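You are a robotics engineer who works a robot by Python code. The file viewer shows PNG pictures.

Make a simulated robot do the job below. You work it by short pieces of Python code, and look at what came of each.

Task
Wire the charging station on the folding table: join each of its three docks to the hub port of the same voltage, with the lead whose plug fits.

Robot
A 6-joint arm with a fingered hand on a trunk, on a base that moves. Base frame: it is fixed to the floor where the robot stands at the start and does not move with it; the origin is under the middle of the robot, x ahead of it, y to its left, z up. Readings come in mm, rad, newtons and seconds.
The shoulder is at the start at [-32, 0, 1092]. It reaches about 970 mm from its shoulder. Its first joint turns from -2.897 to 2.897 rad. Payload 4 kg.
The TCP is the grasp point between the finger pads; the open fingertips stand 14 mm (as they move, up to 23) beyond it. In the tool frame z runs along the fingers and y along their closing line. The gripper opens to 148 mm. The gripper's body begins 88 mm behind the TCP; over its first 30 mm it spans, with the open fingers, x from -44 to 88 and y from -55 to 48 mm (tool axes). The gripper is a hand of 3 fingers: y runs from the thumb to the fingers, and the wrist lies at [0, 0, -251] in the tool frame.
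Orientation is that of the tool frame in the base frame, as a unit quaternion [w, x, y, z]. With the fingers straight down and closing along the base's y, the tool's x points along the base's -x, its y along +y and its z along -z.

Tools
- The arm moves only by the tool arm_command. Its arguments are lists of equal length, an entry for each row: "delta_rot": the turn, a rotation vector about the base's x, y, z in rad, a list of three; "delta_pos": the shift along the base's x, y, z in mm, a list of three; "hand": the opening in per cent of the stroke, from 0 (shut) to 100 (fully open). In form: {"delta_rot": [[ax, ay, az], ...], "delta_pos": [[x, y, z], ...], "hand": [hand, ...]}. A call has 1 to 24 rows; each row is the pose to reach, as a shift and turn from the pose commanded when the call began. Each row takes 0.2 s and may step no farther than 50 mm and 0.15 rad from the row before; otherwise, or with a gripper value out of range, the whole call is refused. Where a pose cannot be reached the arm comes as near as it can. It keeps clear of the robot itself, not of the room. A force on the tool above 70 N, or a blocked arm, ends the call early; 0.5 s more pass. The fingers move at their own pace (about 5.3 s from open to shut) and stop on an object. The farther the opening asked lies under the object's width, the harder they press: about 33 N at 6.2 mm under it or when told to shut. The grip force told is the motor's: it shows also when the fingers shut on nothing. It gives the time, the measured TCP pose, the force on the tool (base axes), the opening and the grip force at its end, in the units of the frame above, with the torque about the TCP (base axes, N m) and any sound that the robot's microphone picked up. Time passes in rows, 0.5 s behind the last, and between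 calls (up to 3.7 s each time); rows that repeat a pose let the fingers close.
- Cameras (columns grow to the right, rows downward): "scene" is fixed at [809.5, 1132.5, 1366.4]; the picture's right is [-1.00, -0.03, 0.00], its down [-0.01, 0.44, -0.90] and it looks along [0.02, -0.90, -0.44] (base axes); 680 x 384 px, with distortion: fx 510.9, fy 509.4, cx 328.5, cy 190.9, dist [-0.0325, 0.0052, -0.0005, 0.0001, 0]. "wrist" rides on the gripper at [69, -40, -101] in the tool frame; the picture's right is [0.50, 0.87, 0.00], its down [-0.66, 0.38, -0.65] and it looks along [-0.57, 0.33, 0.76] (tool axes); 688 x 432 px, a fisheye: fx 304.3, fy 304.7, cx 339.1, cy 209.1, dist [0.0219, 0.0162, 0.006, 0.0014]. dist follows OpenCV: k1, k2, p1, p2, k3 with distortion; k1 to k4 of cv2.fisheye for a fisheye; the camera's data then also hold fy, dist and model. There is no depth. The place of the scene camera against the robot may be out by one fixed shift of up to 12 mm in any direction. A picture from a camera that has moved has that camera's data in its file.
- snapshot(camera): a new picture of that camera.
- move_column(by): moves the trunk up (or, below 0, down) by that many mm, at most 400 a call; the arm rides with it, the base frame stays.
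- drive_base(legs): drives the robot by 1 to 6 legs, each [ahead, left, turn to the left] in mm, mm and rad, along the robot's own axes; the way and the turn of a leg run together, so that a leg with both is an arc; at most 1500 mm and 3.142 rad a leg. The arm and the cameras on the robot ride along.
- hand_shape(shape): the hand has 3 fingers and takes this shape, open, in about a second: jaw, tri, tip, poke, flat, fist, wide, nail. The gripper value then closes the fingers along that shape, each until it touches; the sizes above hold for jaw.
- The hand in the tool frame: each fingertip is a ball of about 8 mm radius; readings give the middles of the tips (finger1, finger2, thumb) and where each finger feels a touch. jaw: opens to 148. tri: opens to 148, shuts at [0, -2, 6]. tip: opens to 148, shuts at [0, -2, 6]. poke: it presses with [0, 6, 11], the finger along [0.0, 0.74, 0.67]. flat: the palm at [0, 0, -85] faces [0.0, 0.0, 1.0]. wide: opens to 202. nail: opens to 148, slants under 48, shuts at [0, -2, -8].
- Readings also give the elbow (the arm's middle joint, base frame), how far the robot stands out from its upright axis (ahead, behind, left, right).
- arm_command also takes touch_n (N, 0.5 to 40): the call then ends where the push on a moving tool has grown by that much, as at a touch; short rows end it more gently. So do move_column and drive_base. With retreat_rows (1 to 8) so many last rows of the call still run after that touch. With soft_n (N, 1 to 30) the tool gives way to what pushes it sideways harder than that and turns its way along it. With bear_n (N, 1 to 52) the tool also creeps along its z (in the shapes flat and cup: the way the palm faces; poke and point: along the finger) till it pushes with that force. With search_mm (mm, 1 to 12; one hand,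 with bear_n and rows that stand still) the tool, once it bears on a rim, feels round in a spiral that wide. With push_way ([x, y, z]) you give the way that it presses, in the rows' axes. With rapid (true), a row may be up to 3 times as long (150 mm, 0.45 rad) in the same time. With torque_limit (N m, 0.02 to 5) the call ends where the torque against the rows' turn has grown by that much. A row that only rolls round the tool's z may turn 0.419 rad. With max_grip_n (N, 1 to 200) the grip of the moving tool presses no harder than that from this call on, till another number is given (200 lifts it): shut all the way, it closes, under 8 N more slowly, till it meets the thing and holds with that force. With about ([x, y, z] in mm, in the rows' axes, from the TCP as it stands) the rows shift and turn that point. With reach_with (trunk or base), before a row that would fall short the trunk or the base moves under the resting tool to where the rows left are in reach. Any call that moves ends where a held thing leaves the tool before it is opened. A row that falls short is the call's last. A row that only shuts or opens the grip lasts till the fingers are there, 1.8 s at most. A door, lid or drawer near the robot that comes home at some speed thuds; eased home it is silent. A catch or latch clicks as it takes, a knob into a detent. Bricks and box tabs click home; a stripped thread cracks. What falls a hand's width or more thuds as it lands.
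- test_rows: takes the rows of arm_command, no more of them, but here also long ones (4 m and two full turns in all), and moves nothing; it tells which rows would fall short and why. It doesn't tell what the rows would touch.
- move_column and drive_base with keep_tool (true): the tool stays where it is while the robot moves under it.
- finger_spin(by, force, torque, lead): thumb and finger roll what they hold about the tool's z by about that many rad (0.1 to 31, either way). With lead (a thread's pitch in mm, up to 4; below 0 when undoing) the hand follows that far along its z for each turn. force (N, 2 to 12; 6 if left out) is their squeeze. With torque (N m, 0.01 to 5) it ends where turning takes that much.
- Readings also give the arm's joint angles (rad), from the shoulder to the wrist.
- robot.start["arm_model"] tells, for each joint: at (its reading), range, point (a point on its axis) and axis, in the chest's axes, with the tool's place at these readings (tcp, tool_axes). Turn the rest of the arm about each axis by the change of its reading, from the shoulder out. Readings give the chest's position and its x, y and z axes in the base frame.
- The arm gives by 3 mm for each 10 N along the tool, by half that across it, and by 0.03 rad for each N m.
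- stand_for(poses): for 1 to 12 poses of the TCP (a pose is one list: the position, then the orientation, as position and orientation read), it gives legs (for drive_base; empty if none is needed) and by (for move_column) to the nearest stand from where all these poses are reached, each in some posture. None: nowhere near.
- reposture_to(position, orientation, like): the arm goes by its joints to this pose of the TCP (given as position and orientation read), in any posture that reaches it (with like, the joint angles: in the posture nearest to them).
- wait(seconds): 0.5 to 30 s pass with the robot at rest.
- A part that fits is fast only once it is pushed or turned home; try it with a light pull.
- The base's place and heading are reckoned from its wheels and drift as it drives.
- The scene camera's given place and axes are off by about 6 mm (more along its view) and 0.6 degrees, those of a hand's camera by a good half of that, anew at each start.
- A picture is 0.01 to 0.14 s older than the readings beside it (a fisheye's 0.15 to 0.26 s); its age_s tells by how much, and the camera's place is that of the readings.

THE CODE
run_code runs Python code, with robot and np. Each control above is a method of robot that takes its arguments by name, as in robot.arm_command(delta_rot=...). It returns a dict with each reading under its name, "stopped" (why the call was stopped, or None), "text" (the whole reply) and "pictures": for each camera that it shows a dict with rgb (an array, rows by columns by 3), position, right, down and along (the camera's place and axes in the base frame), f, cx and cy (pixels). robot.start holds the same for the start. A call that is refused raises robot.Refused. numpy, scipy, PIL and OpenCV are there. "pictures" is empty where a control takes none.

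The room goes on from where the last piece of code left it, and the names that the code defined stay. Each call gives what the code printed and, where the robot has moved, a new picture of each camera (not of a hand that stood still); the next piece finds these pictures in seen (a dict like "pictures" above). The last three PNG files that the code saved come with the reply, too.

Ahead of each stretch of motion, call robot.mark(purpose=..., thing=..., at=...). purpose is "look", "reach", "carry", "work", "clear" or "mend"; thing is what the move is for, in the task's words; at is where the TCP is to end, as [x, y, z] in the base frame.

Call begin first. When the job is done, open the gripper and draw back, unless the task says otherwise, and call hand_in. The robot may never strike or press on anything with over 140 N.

Request:
begin()

```text
The code runs in /workdir/runs/start0.
time: 0.0
position: [365.9, -152.6, 1141.5]
orientation: [0.0, 0.0, 1.0, 0.0]
wrist_force: [0.0, 0.5, 0.1]
torque: [0.03, -0.01, 0.02]
grip_width: 148.0
gripper_force: 0.1
shape: jaw
fingertips: [[70.7, 41.4, 6.3], [-70.9, 40.9, 6.2], [0.4, -81.8, 6.0]]
joint angles: [0.417, -0.021, 0.0, 1.747, 0.066, 1.271, -2.002]
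elbow: [55.2, -10.3, 1459.6]
trunk travel left (down, up): [-244.0, 72.0]
robot x, y, heading: [-1.2, 2.1, -0.004]
stands out: [449.0, 295.0, 364.0, 260.0]
chest position: [-61.8, -0.1, 1098.4]
chest axes: [[0.9875, 0.0, -0.1579], [0.0, 1.0, 0.0], [0.1579, 0.0, 0.9875]]
at 0 s; pictures: scene, wrist
```

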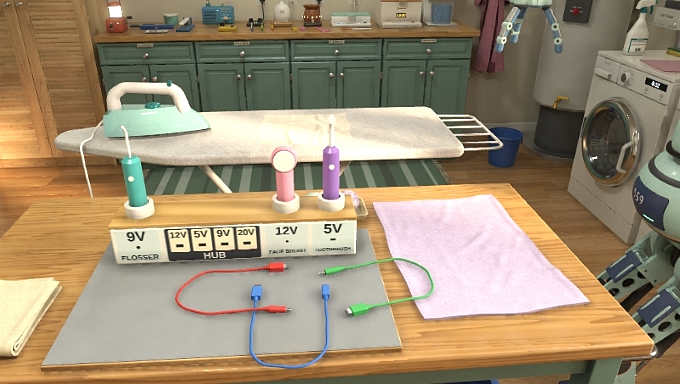

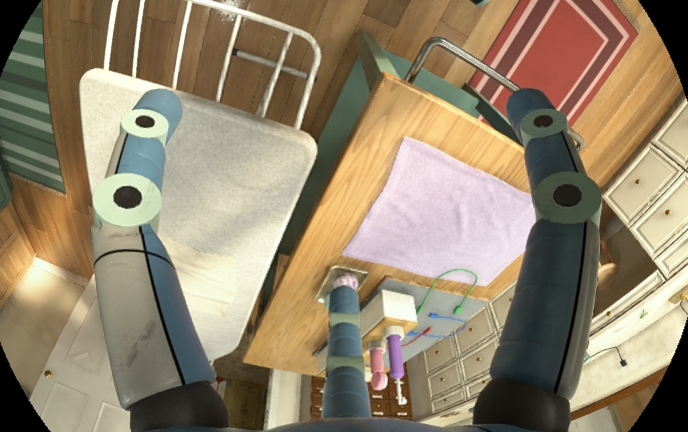

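```python
import numpy as np, cv2, json
from PIL import Image
s=robot.start
for k,v in s.items():
    if k not in('pictures',): print(k, v)
for c,p in s['pictures'].items():
    print(c,{k:(v if k!='rgb' else v.shape) for k,v in p.items()})
im=s['pictures']['scene']['rgb']
Image.fromarray(im[190:384,90:450]).resize((1440,776),Image.LANCZOS).save('a.png')
print([x for x in dir(robot) if not x.startswith('_')])
```

```text
stopped None
text time: 0.0
position: [365.9, -152.6, 1141.5]
orientation: [0.0, 0.0, 1.0, 0.0]
wrist_force: [0.0, 0.5, 0.1]
torque: [0.03, -0.01, 0.02]
grip_width: 148.0
gripper_force: 0.1
shape: jaw
fingertips: [[70.7, 41.4, 6.3], [-70.9, 40.9, 6.2], [0.4, -81.8, 6.0]]
joint angles: [0.417, -0.021, 0.0, 1.747, 0.066, 1.271, -2.002]
elbow: [55.2, -10.3, 1459.6]
trunk travel left (down, up): [-244.0, 72.0]
robot x, y, heading: [-1.2, 2.1, -0.004]
stands out: [449.0, 295.0, 364.0, 260.0]
chest position: [-61.8, -0.1, 1098.4]
chest axes: [[0.9875, 0.0, -0.1579], [0.0, 1.0, 0.0], [0.1579, 0.0, 0.9875]]
time 0.0
position [365.9, -152.6, 1141.5]
orientation [0.0, 0.0, 1.0, 0.0]
wrist_force [0.0, 0.5, 0.1]
torque [0.03, -0.01, 0.02]
grip_width 148.0
gripper_force 0.1
shape jaw
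fingertips [[70.7, 41.4, 6.3], [-70.9, 40.9, 6.2], [0.4, -81.8, 6.0]]
joint angles [0.417, -0.021, 0.0, 1.747, 0.066, 1.271, -2.002]
elbow [55.2, -10.3, 1459.6]
trunk travel left (down, up) [-244.0, 72.0]
robot x, y, heading [-1.2, 2.1, -0.004]
stands out [449.0, 295.0, 364.0, 260.0]
chest position [-61.8, -0.1, 1098.4]
chest axes [[0.9875, 0.0, -0.1579], [0.0, 1.0, 0.0], [0.1579, 0.0, 0.9875]]
arm_model {'at': [0.41626, -0.02094, 0.0, 1.74742, 0.06702, 1.27025, -2.00224], 'range': [[-2.86234, 2.86234], [-1.46608, 2.05949], [0.0, 0.0], [0.03491, 2.56563], [-2.86234, 2.86234], [-2.00713, 2.00713], [-3.00197, 3.00197]], 'point': [[30.0, 0.0, -167.5], [30.0, 0.0, 0.0], [27.9, 1.0, 112.3], [57.6, -12.2, 375.1], [162.9, -58.8, 395.5], [375.2, -152.7, 359.1], [386.3, -152.7, 290.0]], 'axis': [[0.0, 0.0, -1.0], [0.4044, 0.9146, 0.0], [0.0, 0.0, 0.0], [0.4044, 0.9146, 0.0], [0.9035, -0.3995, -0.155], [0.413, 0.9083, 0.0661], [0.1582, 0.0, -0.9874]], 'slides': [False, False, False, False, False, False, False], 'tcp': [414.9, -152.7, 111.6], 'tool_axes': [[-0.9874, 0.0, -0.1582], [0.0, 1.0, -0.0001], [0.1582, 0.0, -0.9874]]}
scene {'position': array([ 809.5, 1132.5, 1366.4]), 'right': array([-0.9996, -0.027 ,  0.    ]), 'down': array([-0.0119,  0.4395, -0.8982]), 'along': array([ 0.0242, -0.8978, -0.4397]), 'f': 510.9, 'cx': 328.5, 'cy': 190.9, 'fy': 509.4, 'dist': array([-0.0325,  0.0052, -0.0005,  0.0001,  0.    ]), 'model': 'radial', 'age_s': 0.08, 'rgb': (384, 680, 3)}
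wrist {'position': array([ 297.6, -191.5, 1243.1]), 'right': array([-0.4989,  0.8666,  0.0011]), 'down': array([0.6558, 0.3767, 0.6542]), 'along': array([ 0.5666,  0.3271, -0.7563]), 'f': 304.3, 'cx': 339.1, 'cy': 209.1, 'fy': 304.7, 'dist': array([0.0219, 0.0162, 0.006 , 0.0014]), 'model': 'fisheye', 'age_s': 0.203, 'rgb': (432, 688, 3)}
['Refused', 'start']
at 0 s; pictures: a.png
```

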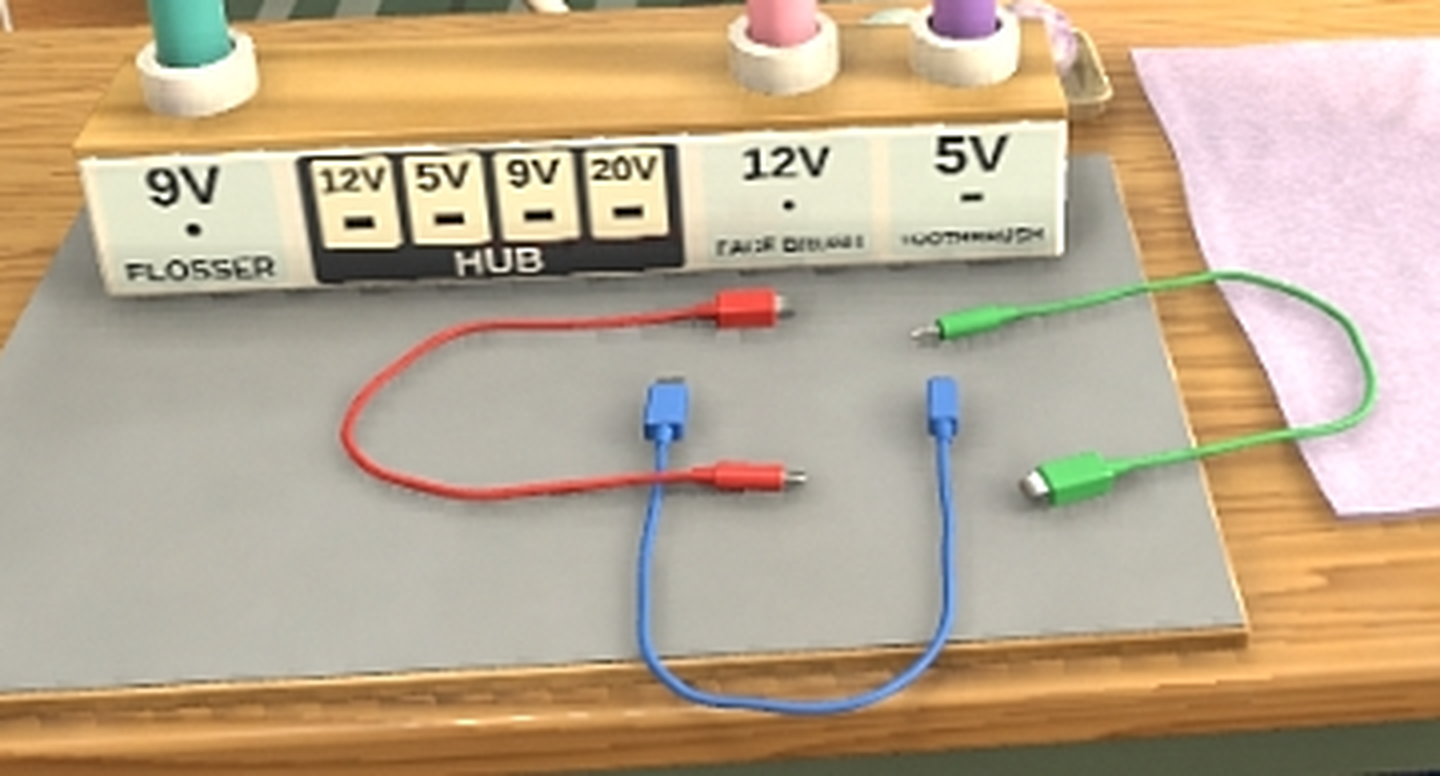

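```python
from scipy.spatial.transform import Rotation as Rot
def K(p): return np.array([[p['f'],0,p['cx']],[0,p.get('fy',p['f']),p['cy']],[0,0,1.]])
def Rc(p): return np.array([p['right'],p['down'],p['along']]).T
def ray(p,uv):
    pt=np.array([[uv]],float)
    if p['model']=='fisheye': n=cv2.fisheye.undistortPoints(pt,K(p),np.array(p['dist'],float))
    else: n=cv2.undistortPoints(pt,K(p),np.array(p['dist'],float))
    d=Rc(p)@np.array([n[0,0,0],n[0,0,1],1.]); return np.array(p['position'],float),d/np.linalg.norm(d)
def proj(p,X):
    X=np.atleast_2d(np.array(X,float)); c=(X-p['position'])@Rc(p)
    if p['model']=='fisheye':
        r=np.hypot(c[:,0],c[:,1]); th=np.arctan2(r,c[:,2]); k=p['dist']
        td=th*(1+k[0]*th**2+k[1]*th**4+k[2]*th**6+k[3]*th**8)
        s=td/np.maximum(r,1e-9)
        return np.stack([p['f']*c[:,0]*s+p['cx'],p['fy']*c[:,1]*s+p['cy']],1)
    return cv2.projectPoints(c,np.zeros(3),np.zeros(3),K(p),np.array(p['dist'],float))[0][:,0]
def onz(p,uv,z):
    o,d=ray(p,uv); return o+d*(z-o[2])/d[2]
def tri(obs):
    A=np.zeros((3,3));b=np.zeros(3);L=[]
    for p,uv in obs:
        o,d=ray(p,uv);M=np.eye(3)-np.outer(d,d);A+=M;b+=M@o;L.append((o,M))
    X=np.linalg.solve(A,b); return X,[round(float(np.linalg.norm(M@(X-o))),1) for o,M in L]
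from PIL import ImageDraw
def crop(p,box,s,name,grid=10,pts=None):
    im=p['rgb'] if isinstance(p,dict) else p
    x0,y0,x1,y1=box
    I=Image.fromarray(np.clip(im,0,255).astype(np.uint8)).crop(box).resize(((x1-x0)*s,(y1-y0)*s),Image.BICUBIC)
    d=ImageDraw.Draw(I)
    if grid:
        for x in range((x0//grid+1)*grid,x1,grid):
            X=(x-x0+.5)*s; d.line([(X,0),(X,8)],fill=(255,255,0)); d.text((X-8,10),str(x),fill=(255,255,0),stroke_width=1,stroke_fill=(0,0,0))
        for y in range((y0//grid+1)*grid,y1,grid):
            Y=(y-y0+.5)*s; d.line([(0,Y),(8,Y)],fill=(255,255,0)); d.text((10,Y-5),str(y),fill=(255,255,0),stroke_width=1,stroke_fill=(0,0,0))
    if pts is not None:
        for u,v in pts:
            X=(u-x0+.5)*s;Y=(v-y0+.5)*s; d.line([(X-5,Y),(X+5,Y)],fill=(255,0,255));d.line([(X,Y-5),(X,Y+5)],fill=(255,0,255))
    I.save(name)
np.set_printoptions(precision=2,suppress=True,linewidth=160)
S0=s['pictures']['scene'];W0=s['pictures']['wrist']
crop(W0,(230,230,530,430),5,'a.png',20)
crop(S0,(300,100,680,384),4,'b.png',20)
crop(W0,(300,20,600,240),4,'c.png',20)
```

```text
at 0 s; pictures: a.png, b.png, c.png
```

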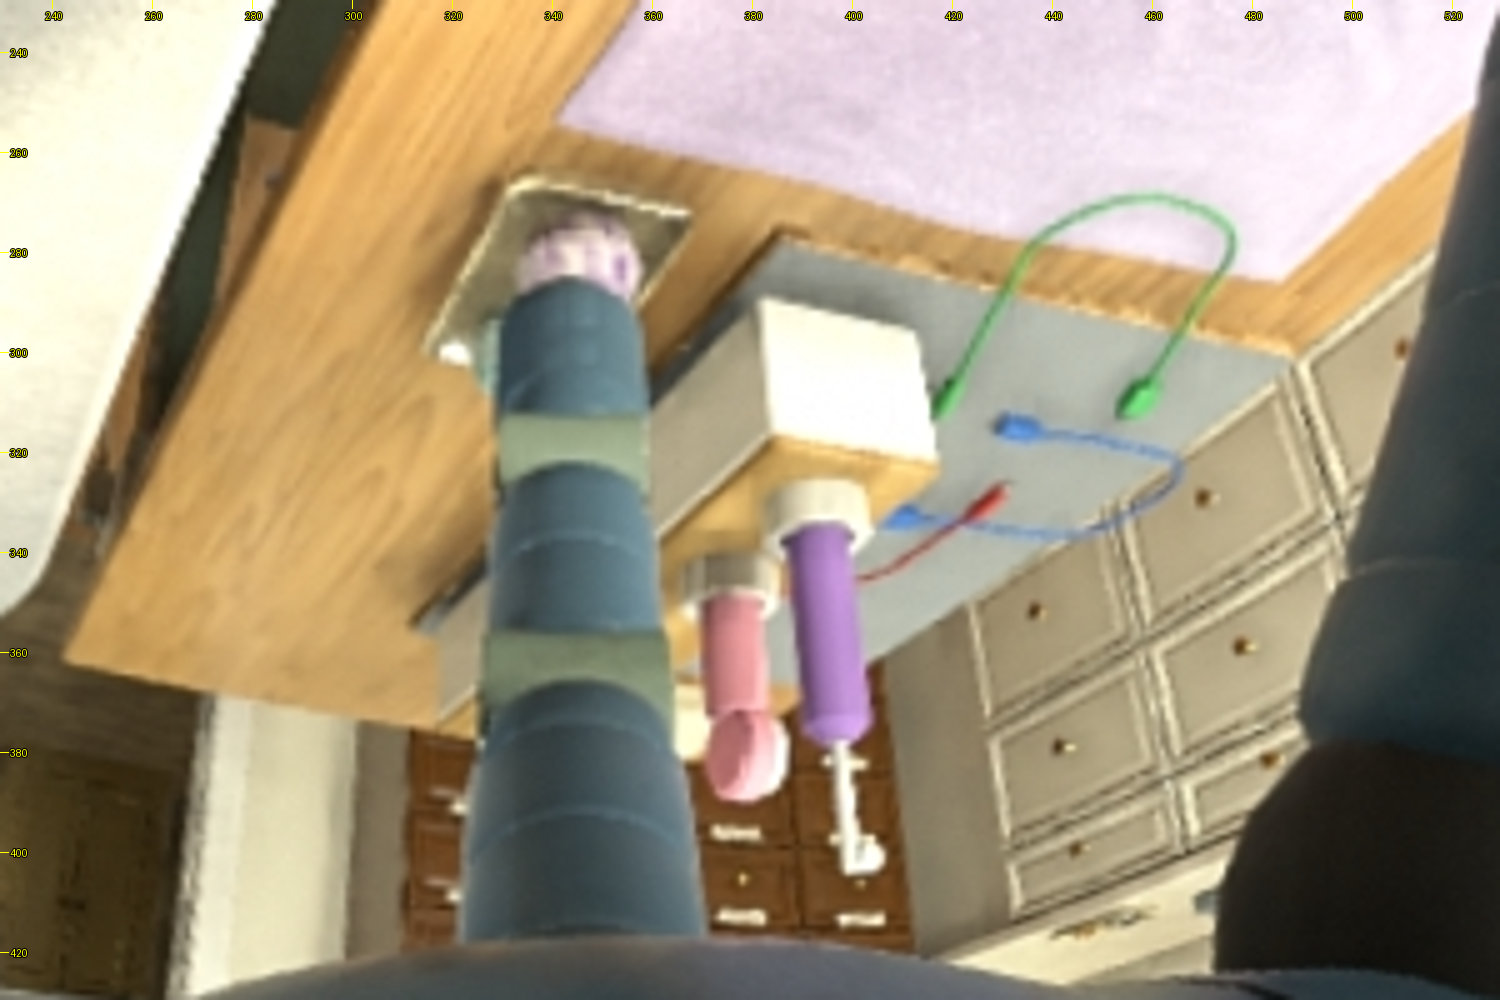

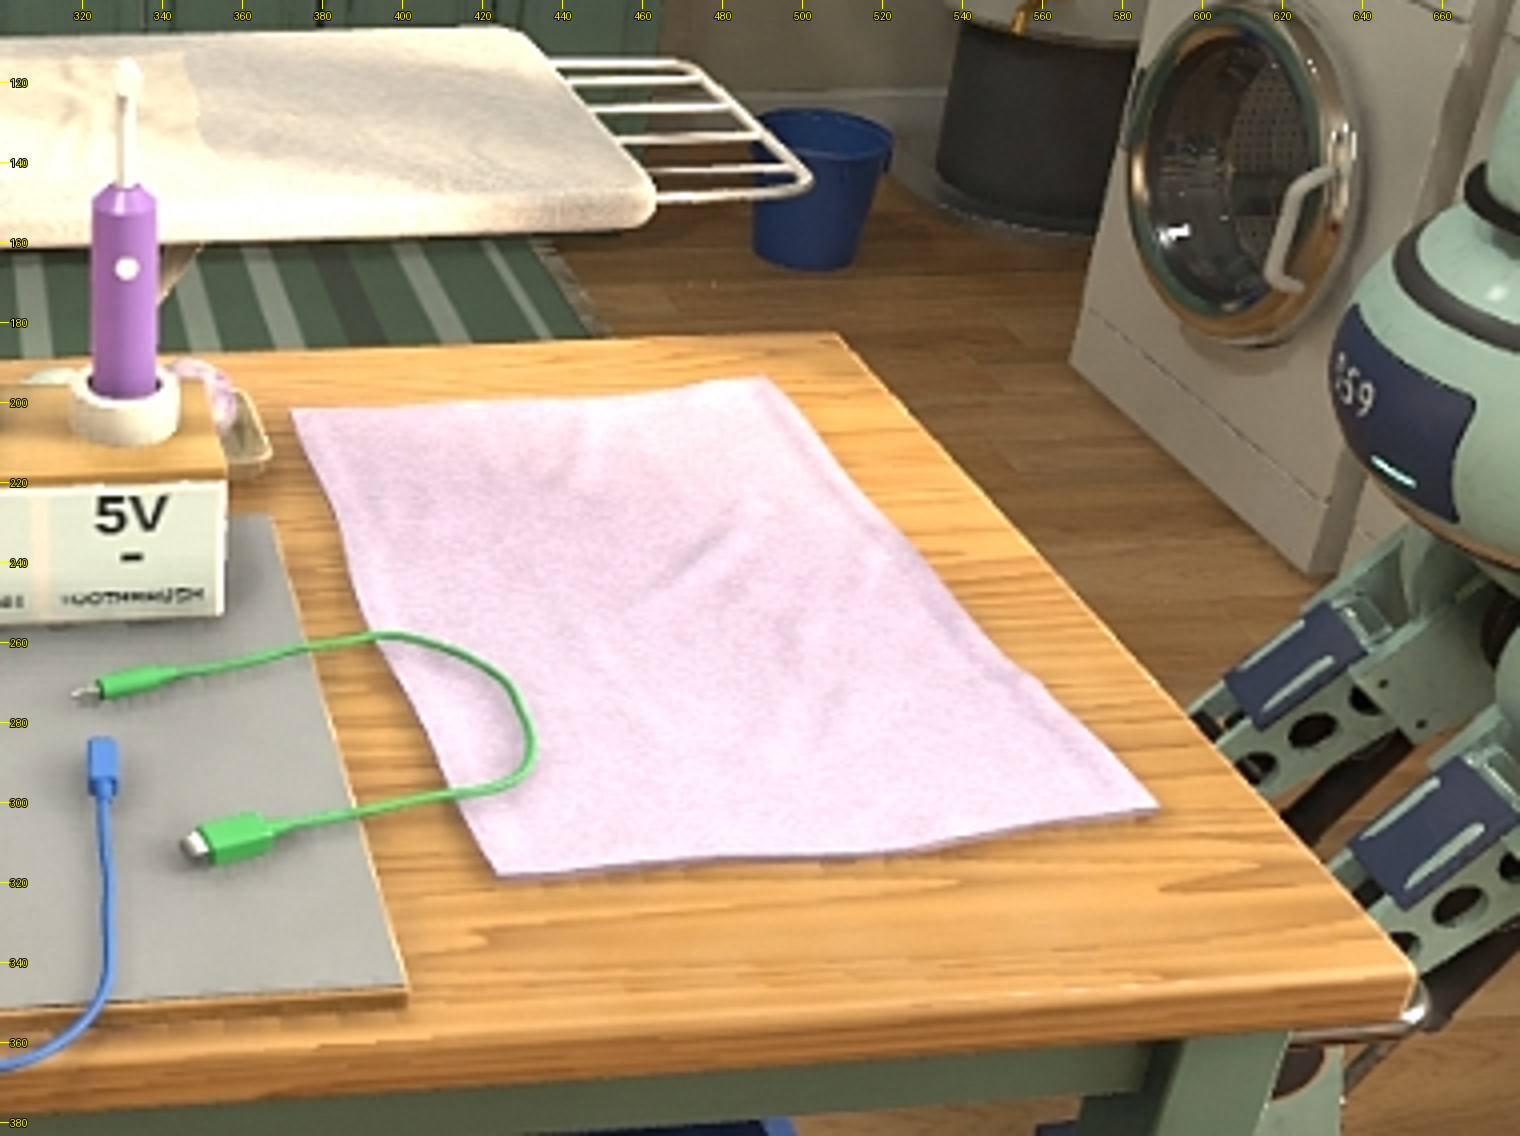

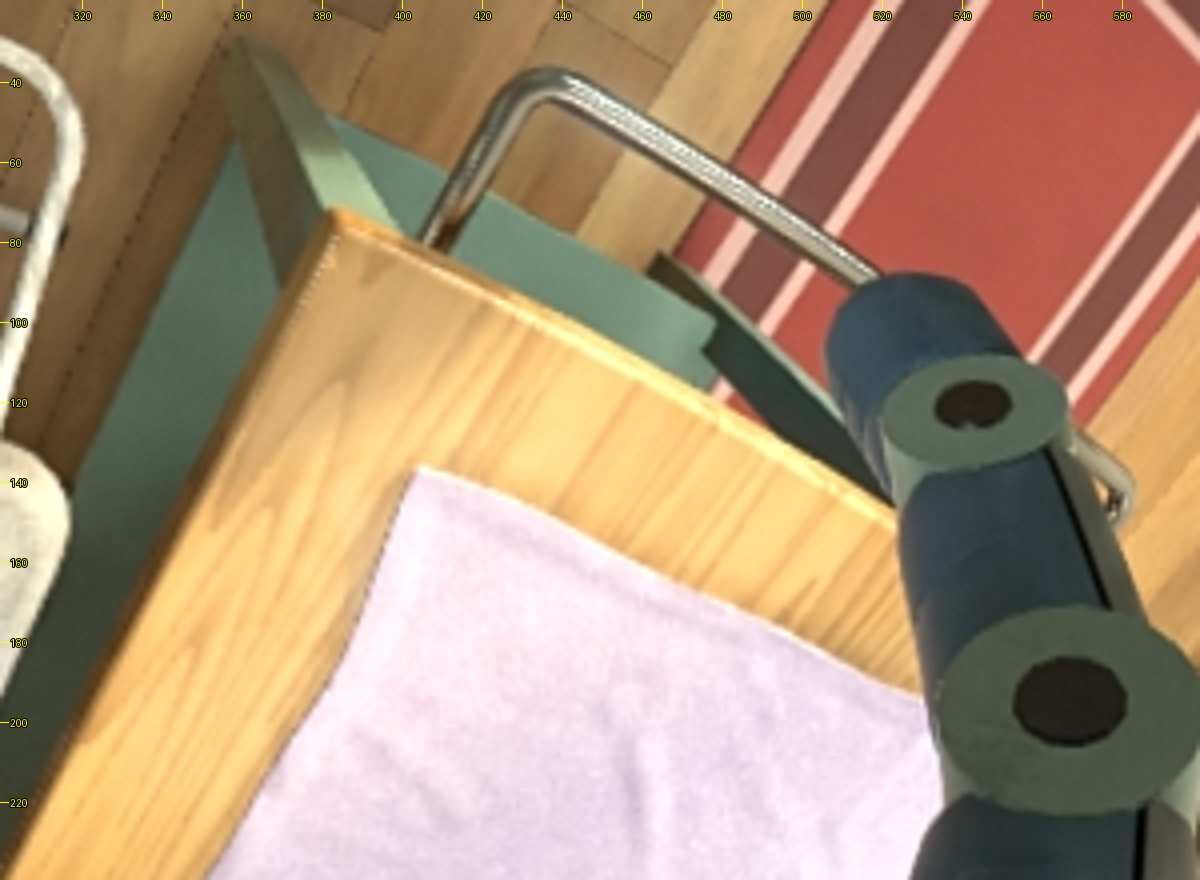

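```python
pairs={'table far-right':((508.5,182.5),(383.5,73.5)),'cloth FR':((490.5,193),(403.5,135.5)),'cloth FL':((372.3,201.7),(340.5,254)),
'cloth NL':((424,317.7),(486,285.3)),'mat FR':((367.5,228.3),(386,276.5)),'mat NR':((400.7,346),(488,300.5)),'st top front':((356,218.5),(417,322)),
'st bot front':((354.8,253),(412,295)),'greenA':((358.5,308.5),(457,308.5)),'blueC':((325,290),(433,315)),'redbar':((277,309),(426.5,329.5)),'brush top':((331,114),(401,403.5))}
for k,(a,b) in pairs.items(): print(k,*tri([(S0,a),(W0,b)]))
```

```text
table far-right [371.89 -76.2  804.33] [2.5, 2.5]
cloth FR [439.13   5.2  812.5 ] [4.0, 4.0]
cloth FL [733.11  61.14 812.68] [2.7, 2.7]
cloth NL [665.22 475.03 812.56] [6.6, 6.6]
mat FR [749.03 194.   816.63] [3.9, 3.9]
mat NR [711.77 544.43 816.04] [5.0, 5.0]
st top front [778.19 301.5  900.28] [3.4, 3.4]
st bot front [777.81 298.97 821.95] [4.2, 4.2]
greenA [774.27 469.08 824.62] [4.8, 4.8]
blueC [830.54 424.17 826.28] [5.1, 5.1]
redbar [909.03 473.74 825.06] [3.1, 3.1]
brush top [ 827.43  266.74 1091.4 ] [2.2, 2.2]
at 0 s; pictures: none, as the robot has not moved
```

```python
def ortho(p,O,ex,ey,w,h,res,name=None,grid=50,lab=None):
    O=np.array(O,float);ex=np.array(ex,float);ey=np.array(ey,float)
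    nu,nv=int(w/res),int(h/res)
    U,V=np.meshgrid(np.arange(nu)*res,np.arange(nv)*res)
    X=O+U.reshape(-1,1)*ex+V.reshape(-1,1)*ey
    uv=proj(p,X).reshape(nv,nu,2).astype(np.float32)
    if p['model']!='fisheye':
        bad=(((X-p['position'])@p['along'])<10).reshape(nv,nu); uv[bad]=-100
    im=cv2.remap(p['rgb'],uv[...,0],uv[...,1],cv2.INTER_CUBIC)
    im=np.clip(im,0,255).astype(np.uint8)
    if name:
        I=Image.fromarray(im);d=ImageDraw.Draw(I)
        for a in np.arange(0,w,grid):
            d.line([(a/res,0),(a/res,10)],fill=(255,255,0)); d.text((a/res+2,10),'%.0f'%(lab[0]+lab[1]*a),fill=(255,255,0),stroke_width=1,stroke_fill=(0,0,0))
        for b in np.arange(0,h,grid):
            d.line([(0,b/res),(10,b/res)],fill=(255,255,0)); d.text((12,b/res),'%.0f'%(lab[2]+lab[3]*b),fill=(255,255,0),stroke_width=1,stroke_fill=(0,0,0))
        for a in np.arange(0,w,grid):
            for b in np.arange(0,h,grid): d.ellipse([a/res-1,b/res-1,a/res+1,b/res+1],fill=(255,0,255))
        I.save(name)
    return im
def top(p,x0,x1,y0,y1,z,res,name,grid=50):
    # seen as from the scene camera: right=-x, down=+y
    return ortho(p,[x1,y0,z],[-1,0,0],[0,1,0],x1-x0,y1-y0,res,name,grid,(x1,-1,y0,1))
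top(S0,550,1350,150,700,824,0.55,'a.png')
top(S0,0,1900,-800,800,810,1.5,'b.png',100)
top(W0,-500,2500,-1000,2000,0,2.5,'c.png',200)
for k,uv in {'table NR':(653,343),'table near left':(0,384),'st botL':(117,263.5),'st botR':(354.8,253)}.items(): print(k,onz(S0,uv,810),onz(S0,uv,818))
```

```text
table NR [321.95 521.79 810.  ] [328.96 530.57 818.  ]
table near left [1286.2   629.94  810.  ] [1279.35  637.17  818.  ]
st botL [1239.03  326.72  810.  ] [1232.86  338.31  818.  ]
st botR [780.39 275.97 810.  ] [780.8  288.28 818.  ]
at 0 s; pictures: a.png, b.png, c.png
```

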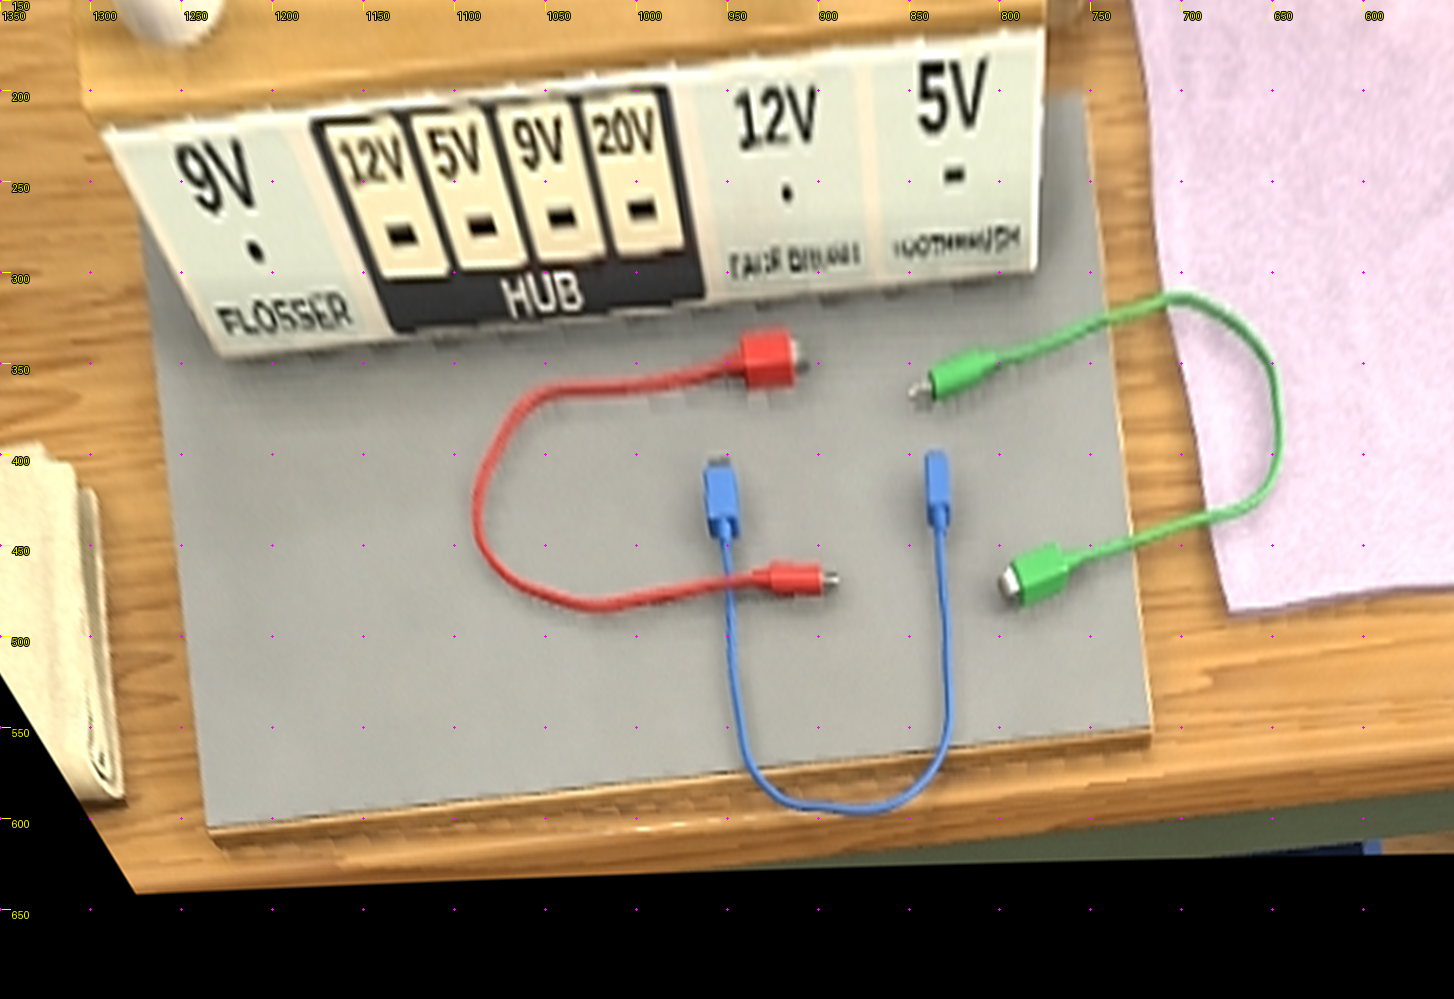

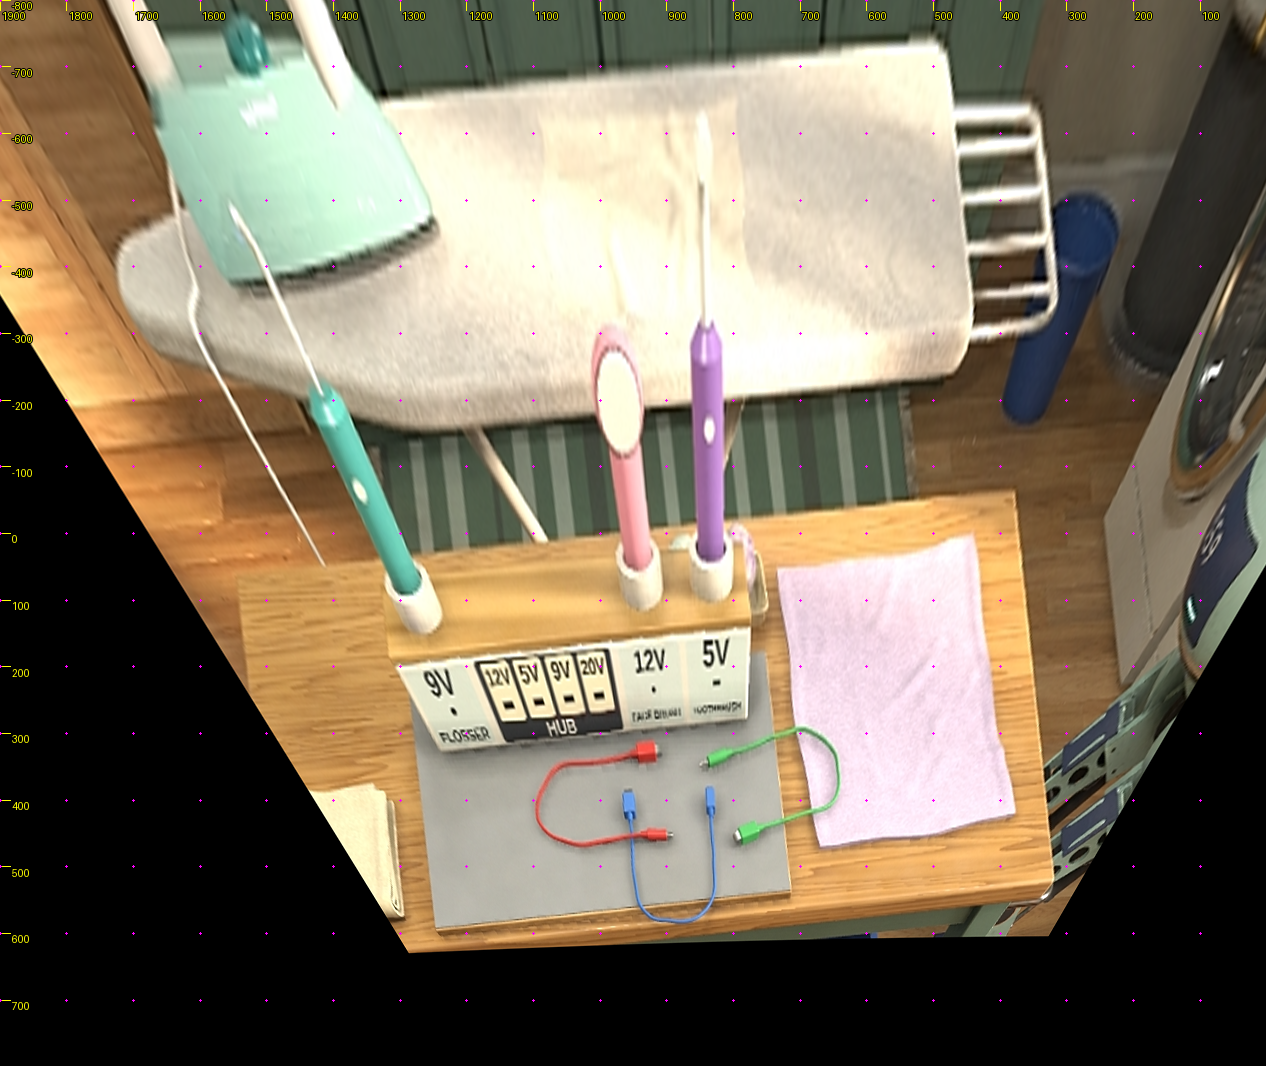

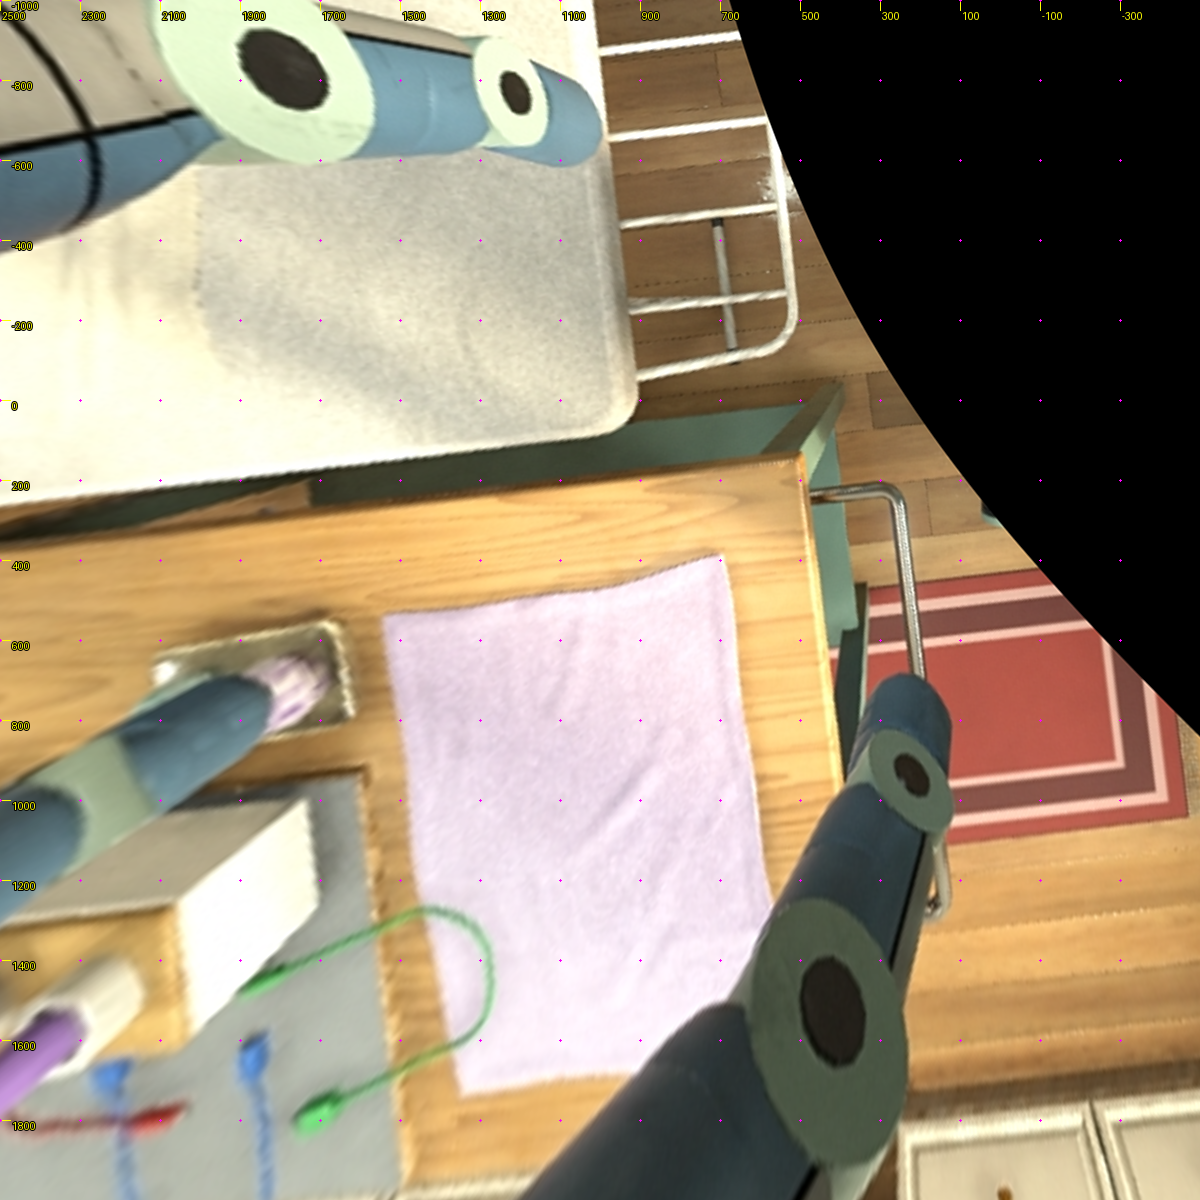

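```python
print(proj(W0,S0['position']))
crop(W0,(440,60,688,432),4,'a.png',20,pts=proj(W0,S0['position']))
top(W0,-1000,3000,200,2600,0,3,'c.png',200)
crop(S0,(440,0,680,384),4,'b.png',20)
```

```text
[[591.26 468.09]]
at 0 s; pictures: a.png, c.png, b.png
```

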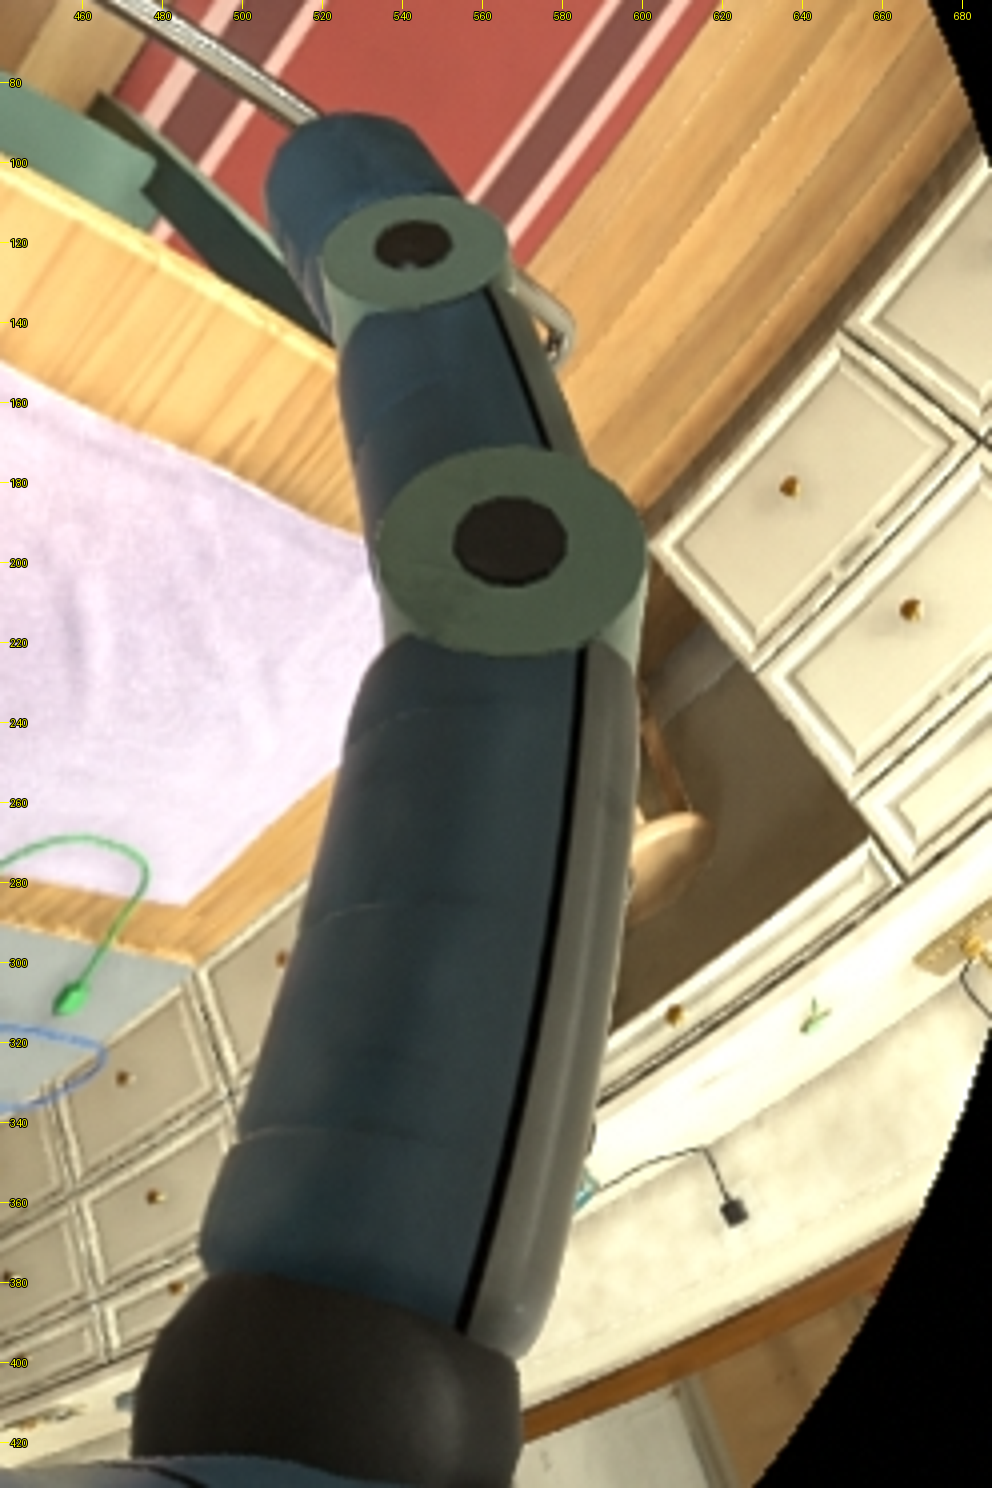

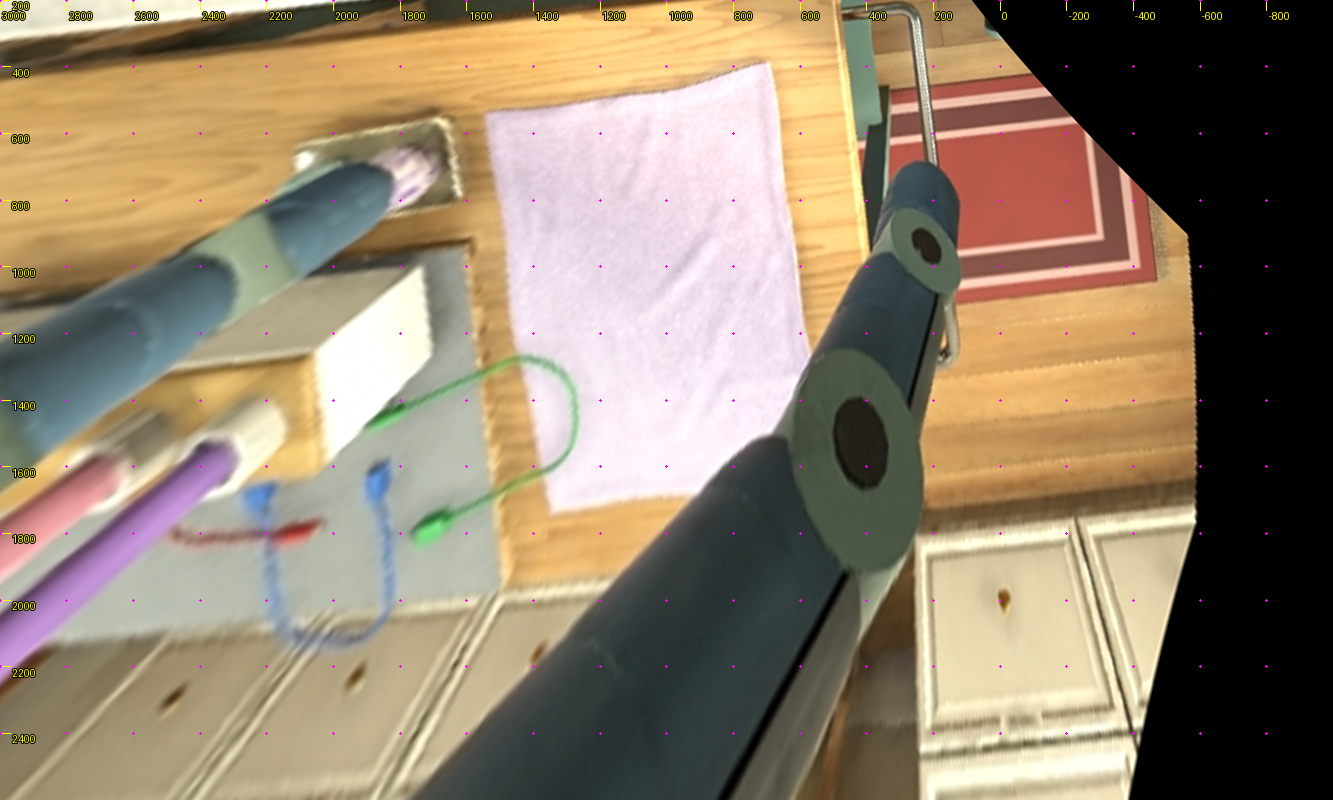

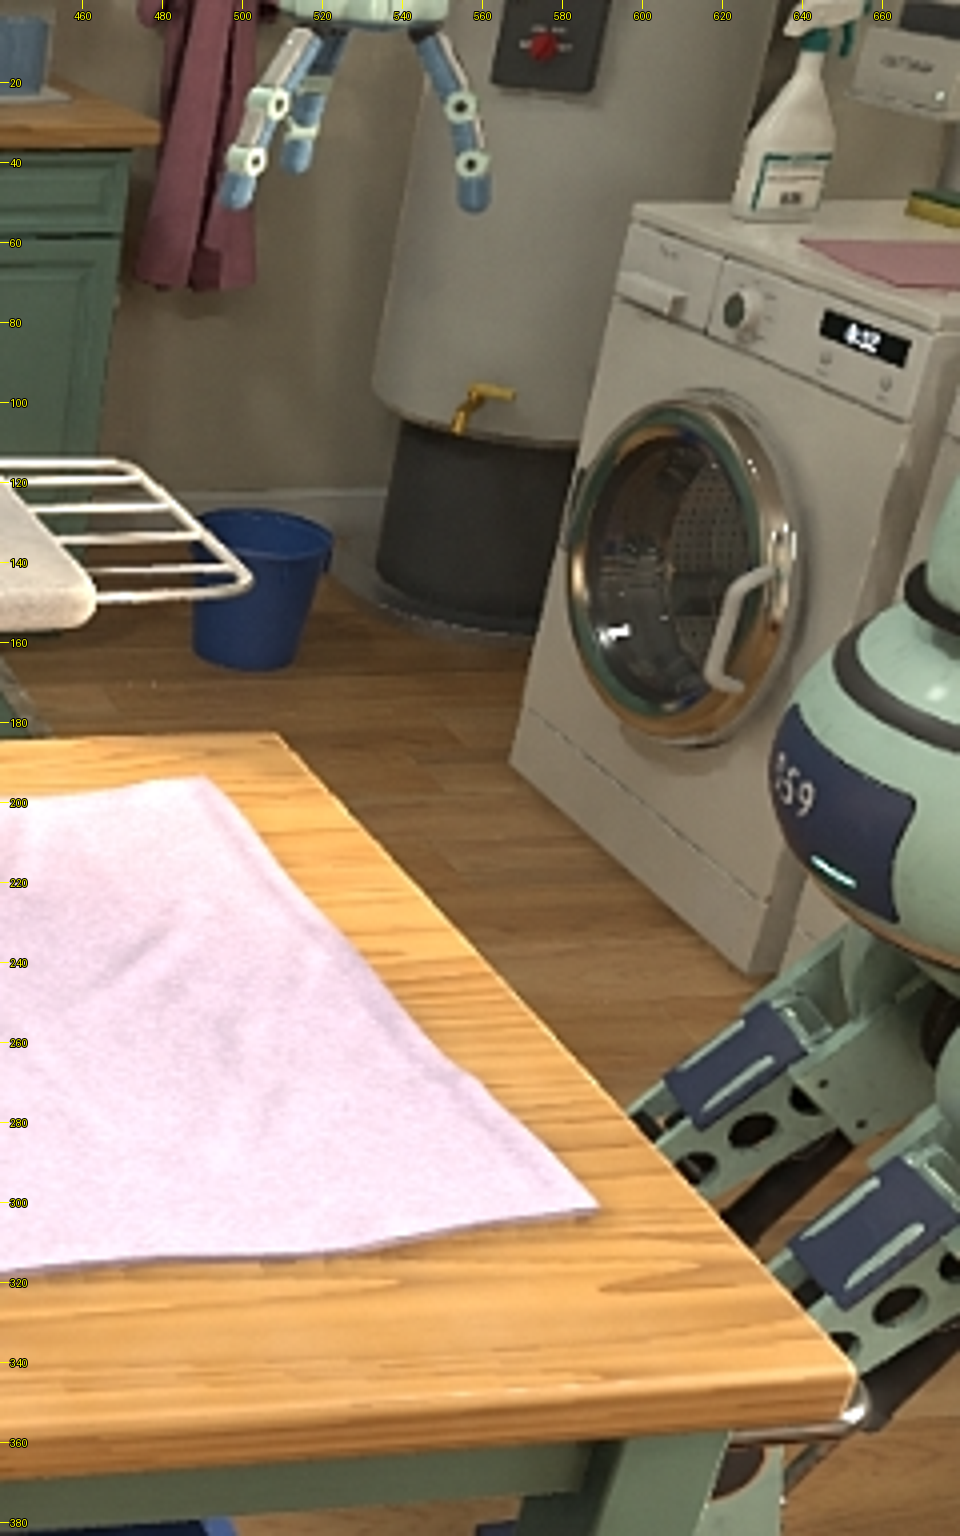

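```python
print('washer',onz(S0,(567,190),0),onz(S0,(627,242),0))
print('rail',tri([(S0,(655,351)),(W0,(580,143))]), onz(W0,(435,40),750))
def ony(p,uv,y):
    o,d=ray(p,uv); return o+d*(y-o[1])/d[1]
print('belly',ony(S0,(631,192),0),'thigh',ony(S0,(597,278),-120),ony(S0,(633,318),120))
print('pole',proj(W0,[[809,1132,z] for z in (400,600,800,1000,1200)]))
print('ft',proj(S0,[np.array(s['position'])+np.diag([-1,1,-1])@f for f in np.array(s['fingertips'])]))
AM=s['arm_model']
def fk(q):
    R=np.eye(3);t=np.zeros(3);pts=[]
    for i in range(7):
        a=np.array(AM['axis'][i]);p=np.array(AM['point'][i]);pts.append(R@p+t)
        if np.linalg.norm(a)<.5: continue
        Ri=Rot.from_rotvec(a/np.linalg.norm(a)*(q[i]-AM['at'][i])).as_matrix()
        t=R@(p-Ri@p)+t;R=R@Ri
    return R@np.array(AM['tcp'])+t,R@np.array(AM['tool_axes']).T,np.array(pts)
from scipy.optimize import least_squares
def ik(P,Rt,cp,cR,q0):
    Pc=cR.T@(np.array(P)-cp);Rt=cR.T@Rt
    def f(q):
        p,R,_=fk(q);return np.r_[p-Pc,300*Rot.from_matrix(R@Rt.T).as_rotvec(),q[2]]
    r=least_squares(f,q0);return r.x,np.linalg.norm(r.fun)
def q2R(q): return Rot.from_quat([q[1],q[2],q[3],q[0]]).as_matrix()
def R2q(R):
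    q=Rot.from_matrix(R).as_quat();return [q[3],q[0],q[1],q[2]]
def Rz(a): return Rot.from_rotvec([0,0,a]).as_matrix()
Rdown=np.diag([-1.,1,-1])
th=0.105;eu=np.array([np.cos(th),np.sin(th),0]);ev=np.array([-np.sin(th),np.cos(th),0]);ez=np.array([0,0,1.]);O=np.array([778,298,0.])
def st(u,v,z): return O+u*eu+v*ev+z*ez
B=st(320,580,0);hd=th-np.pi/2
cR=Rz(hd)@np.array(s['chest axes']).T;cp=B+Rz(hd)@np.array(s['chest position'])
for n,P,yaw in [('redA',st(155,33,830),-np.pi),('9Vdock',st(395,25,860),hd),('5Vdock',st(45,25,860),hd),('greenA',st(18,168,830),np.radians(22-60)),('greenB',st(50,52,830),np.radians(22-60)),('redB',st(152,155,830),-np.pi)]:
    print(n,*ik(P,Rz(yaw)@Rdown,cp,cR,[0,.8,0,1.2,0,1.2,-1.57-(yaw-hd)]))
def leg(a,b):
    d=Rz(-a[2])[:2,:2]@(np.array(b[:2])-a[:2]);t=b[2]-a[2]
    V=np.eye(2) if abs(t)<1e-6 else np.array([[np.sin(t),-(1-np.cos(t))],[1-np.cos(t),np.sin(t)]])/t
    return [*map(float,np.linalg.solve(V,d)),float(t)]
C=np.array([327,527,0.])
w=[np.array([-1.2,2.1,-.004]),np.r_[(C-395*eu+10*ev)[:2],0],np.r_[(C+385*ev)[:2],hd],np.r_[B[:2],hd]]
legs=[leg(w[i],w[i+1]) for i in range(3)];print(w,legs)
print(robot.stand_for(poses=[[*st(u,25,860),*R2q(Rz(hd)@Rdown)] for u in (45,395)]))
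```

```text
washer [ -579.98 -1708.87    -0.  ] [ -650.89 -1104.04     0.  ]
rail (array([236.65, 430.1 , 708.07]), [2.8, 2.8]) [285.03 -22.95 750.  ]
belly [ 97.26   0.   818.31] thigh [  48.13 -120.    475.27] [ 74.99 120.   525.29]
pole [[515.53 265.1 ]
 [530.15 297.81]
 [545.63 335.33]
 [561.61 377.77]
 [577.81 425.07]]
ft [[558.61  51.41]
 [499.08  50.65]
 [513.64  41.83]]
redA [ 0.28  0.78 -0.    1.39  0.06  0.83 -0.21] 4.579562828061204e-13
9Vdock [-0.13  0.7   0.    1.44 -0.03  0.85 -1.42] 2.998914619926223e-13
5Vdock [ 0.44  0.86  0.    1.13  0.08  1.01 -2.05] 2.456678045415376e-11
greenA [ 0.6   0.66  0.    1.68  0.14  0.67 -3.08] 7.230397208217095e-12
greenB [ 0.45  0.83 -0.    1.29  0.09  0.88 -2.88] 1.3818566390618696e-13
redB [ 0.35  0.56 -0.    1.88  0.1   0.56 -0.33] 1.686716465112359e-13
[array([-1.2,  2.1, -0. ]), array([-66.87, 495.55,   0.  ]), array([286.65, 909.88,  -1.47]), array([1035.45,  908.34,   -1.47])] [[-66.65943859829272, 493.31409074382736, 0.004], [-15.828453330575798, 596.4439446331479, -1.4657963267948966], [80.00683001123181, 744.5153041377583, 0.0]]
{'stopped': None, 'text': 'legs: None\nby: None', 'legs': None, 'by': None, 'pictures': {}}
at 0 s; pictures: scene, wrist
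```

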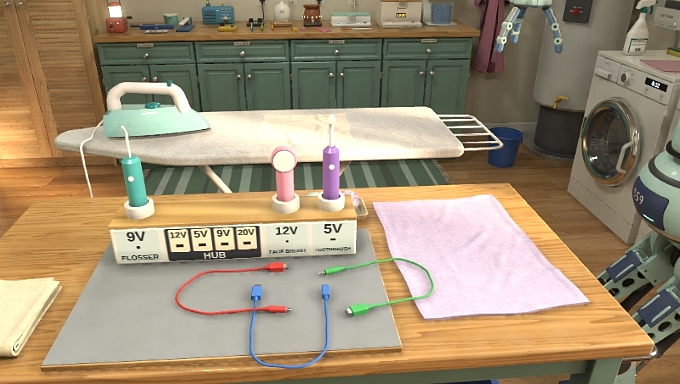

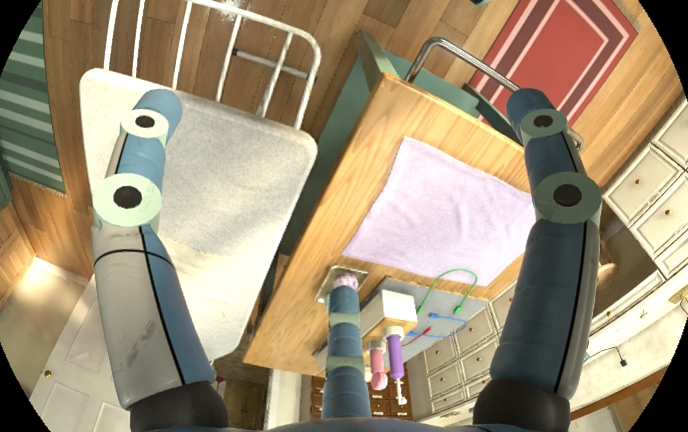

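```python
LOG=[]
def show(r):
    global last
    last=r;LOG.append({k:v for k,v in r.items() if k!='pictures'});print(r['text'])
tcp_rel=np.array([367.7,-153.2,1141.5])
robot.mark(purpose='reach',thing='red lead at the charging station',at=[float(x) for x in B+Rz(hd)@tcp_rel])
show(robot.drive_base(legs=legs[:2]))
```

```text
time: 10.1
position: [172.2, 557.0, 1141.9]
orientation: [0.0, 0.676, 0.737, 0.0]
wrist_force: [0.1, 0.0, 0.8]
torque: [0.01, -0.02, -0.01]
grip_width: 148.0
gripper_force: 0.0
shape: jaw
fingertips: [[70.7, 41.4, 6.3], [-70.9, 40.9, 6.2], [0.4, -81.8, 6.0]]
joint angles: [0.417, -0.021, 0.0, 1.747, 0.066, 1.271, -2.002]
elbow: [289.1, 879.1, 1461.1]
trunk travel left (down, up): [-244.0, 72.0]
robot x, y, heading: [294.5, 932.0, -1.488]
stands out: [449.0, 295.0, 364.0, 260.0]
chest position: [287.0, 995.8, 1097.4]
chest axes: [[0.0844, -0.9838, -0.1579], [0.9963, 0.0855, 0.0], [0.0135, -0.1573, 0.9875]]
cut short: leg 2
at 10 s; pictures: scene, wrist
```

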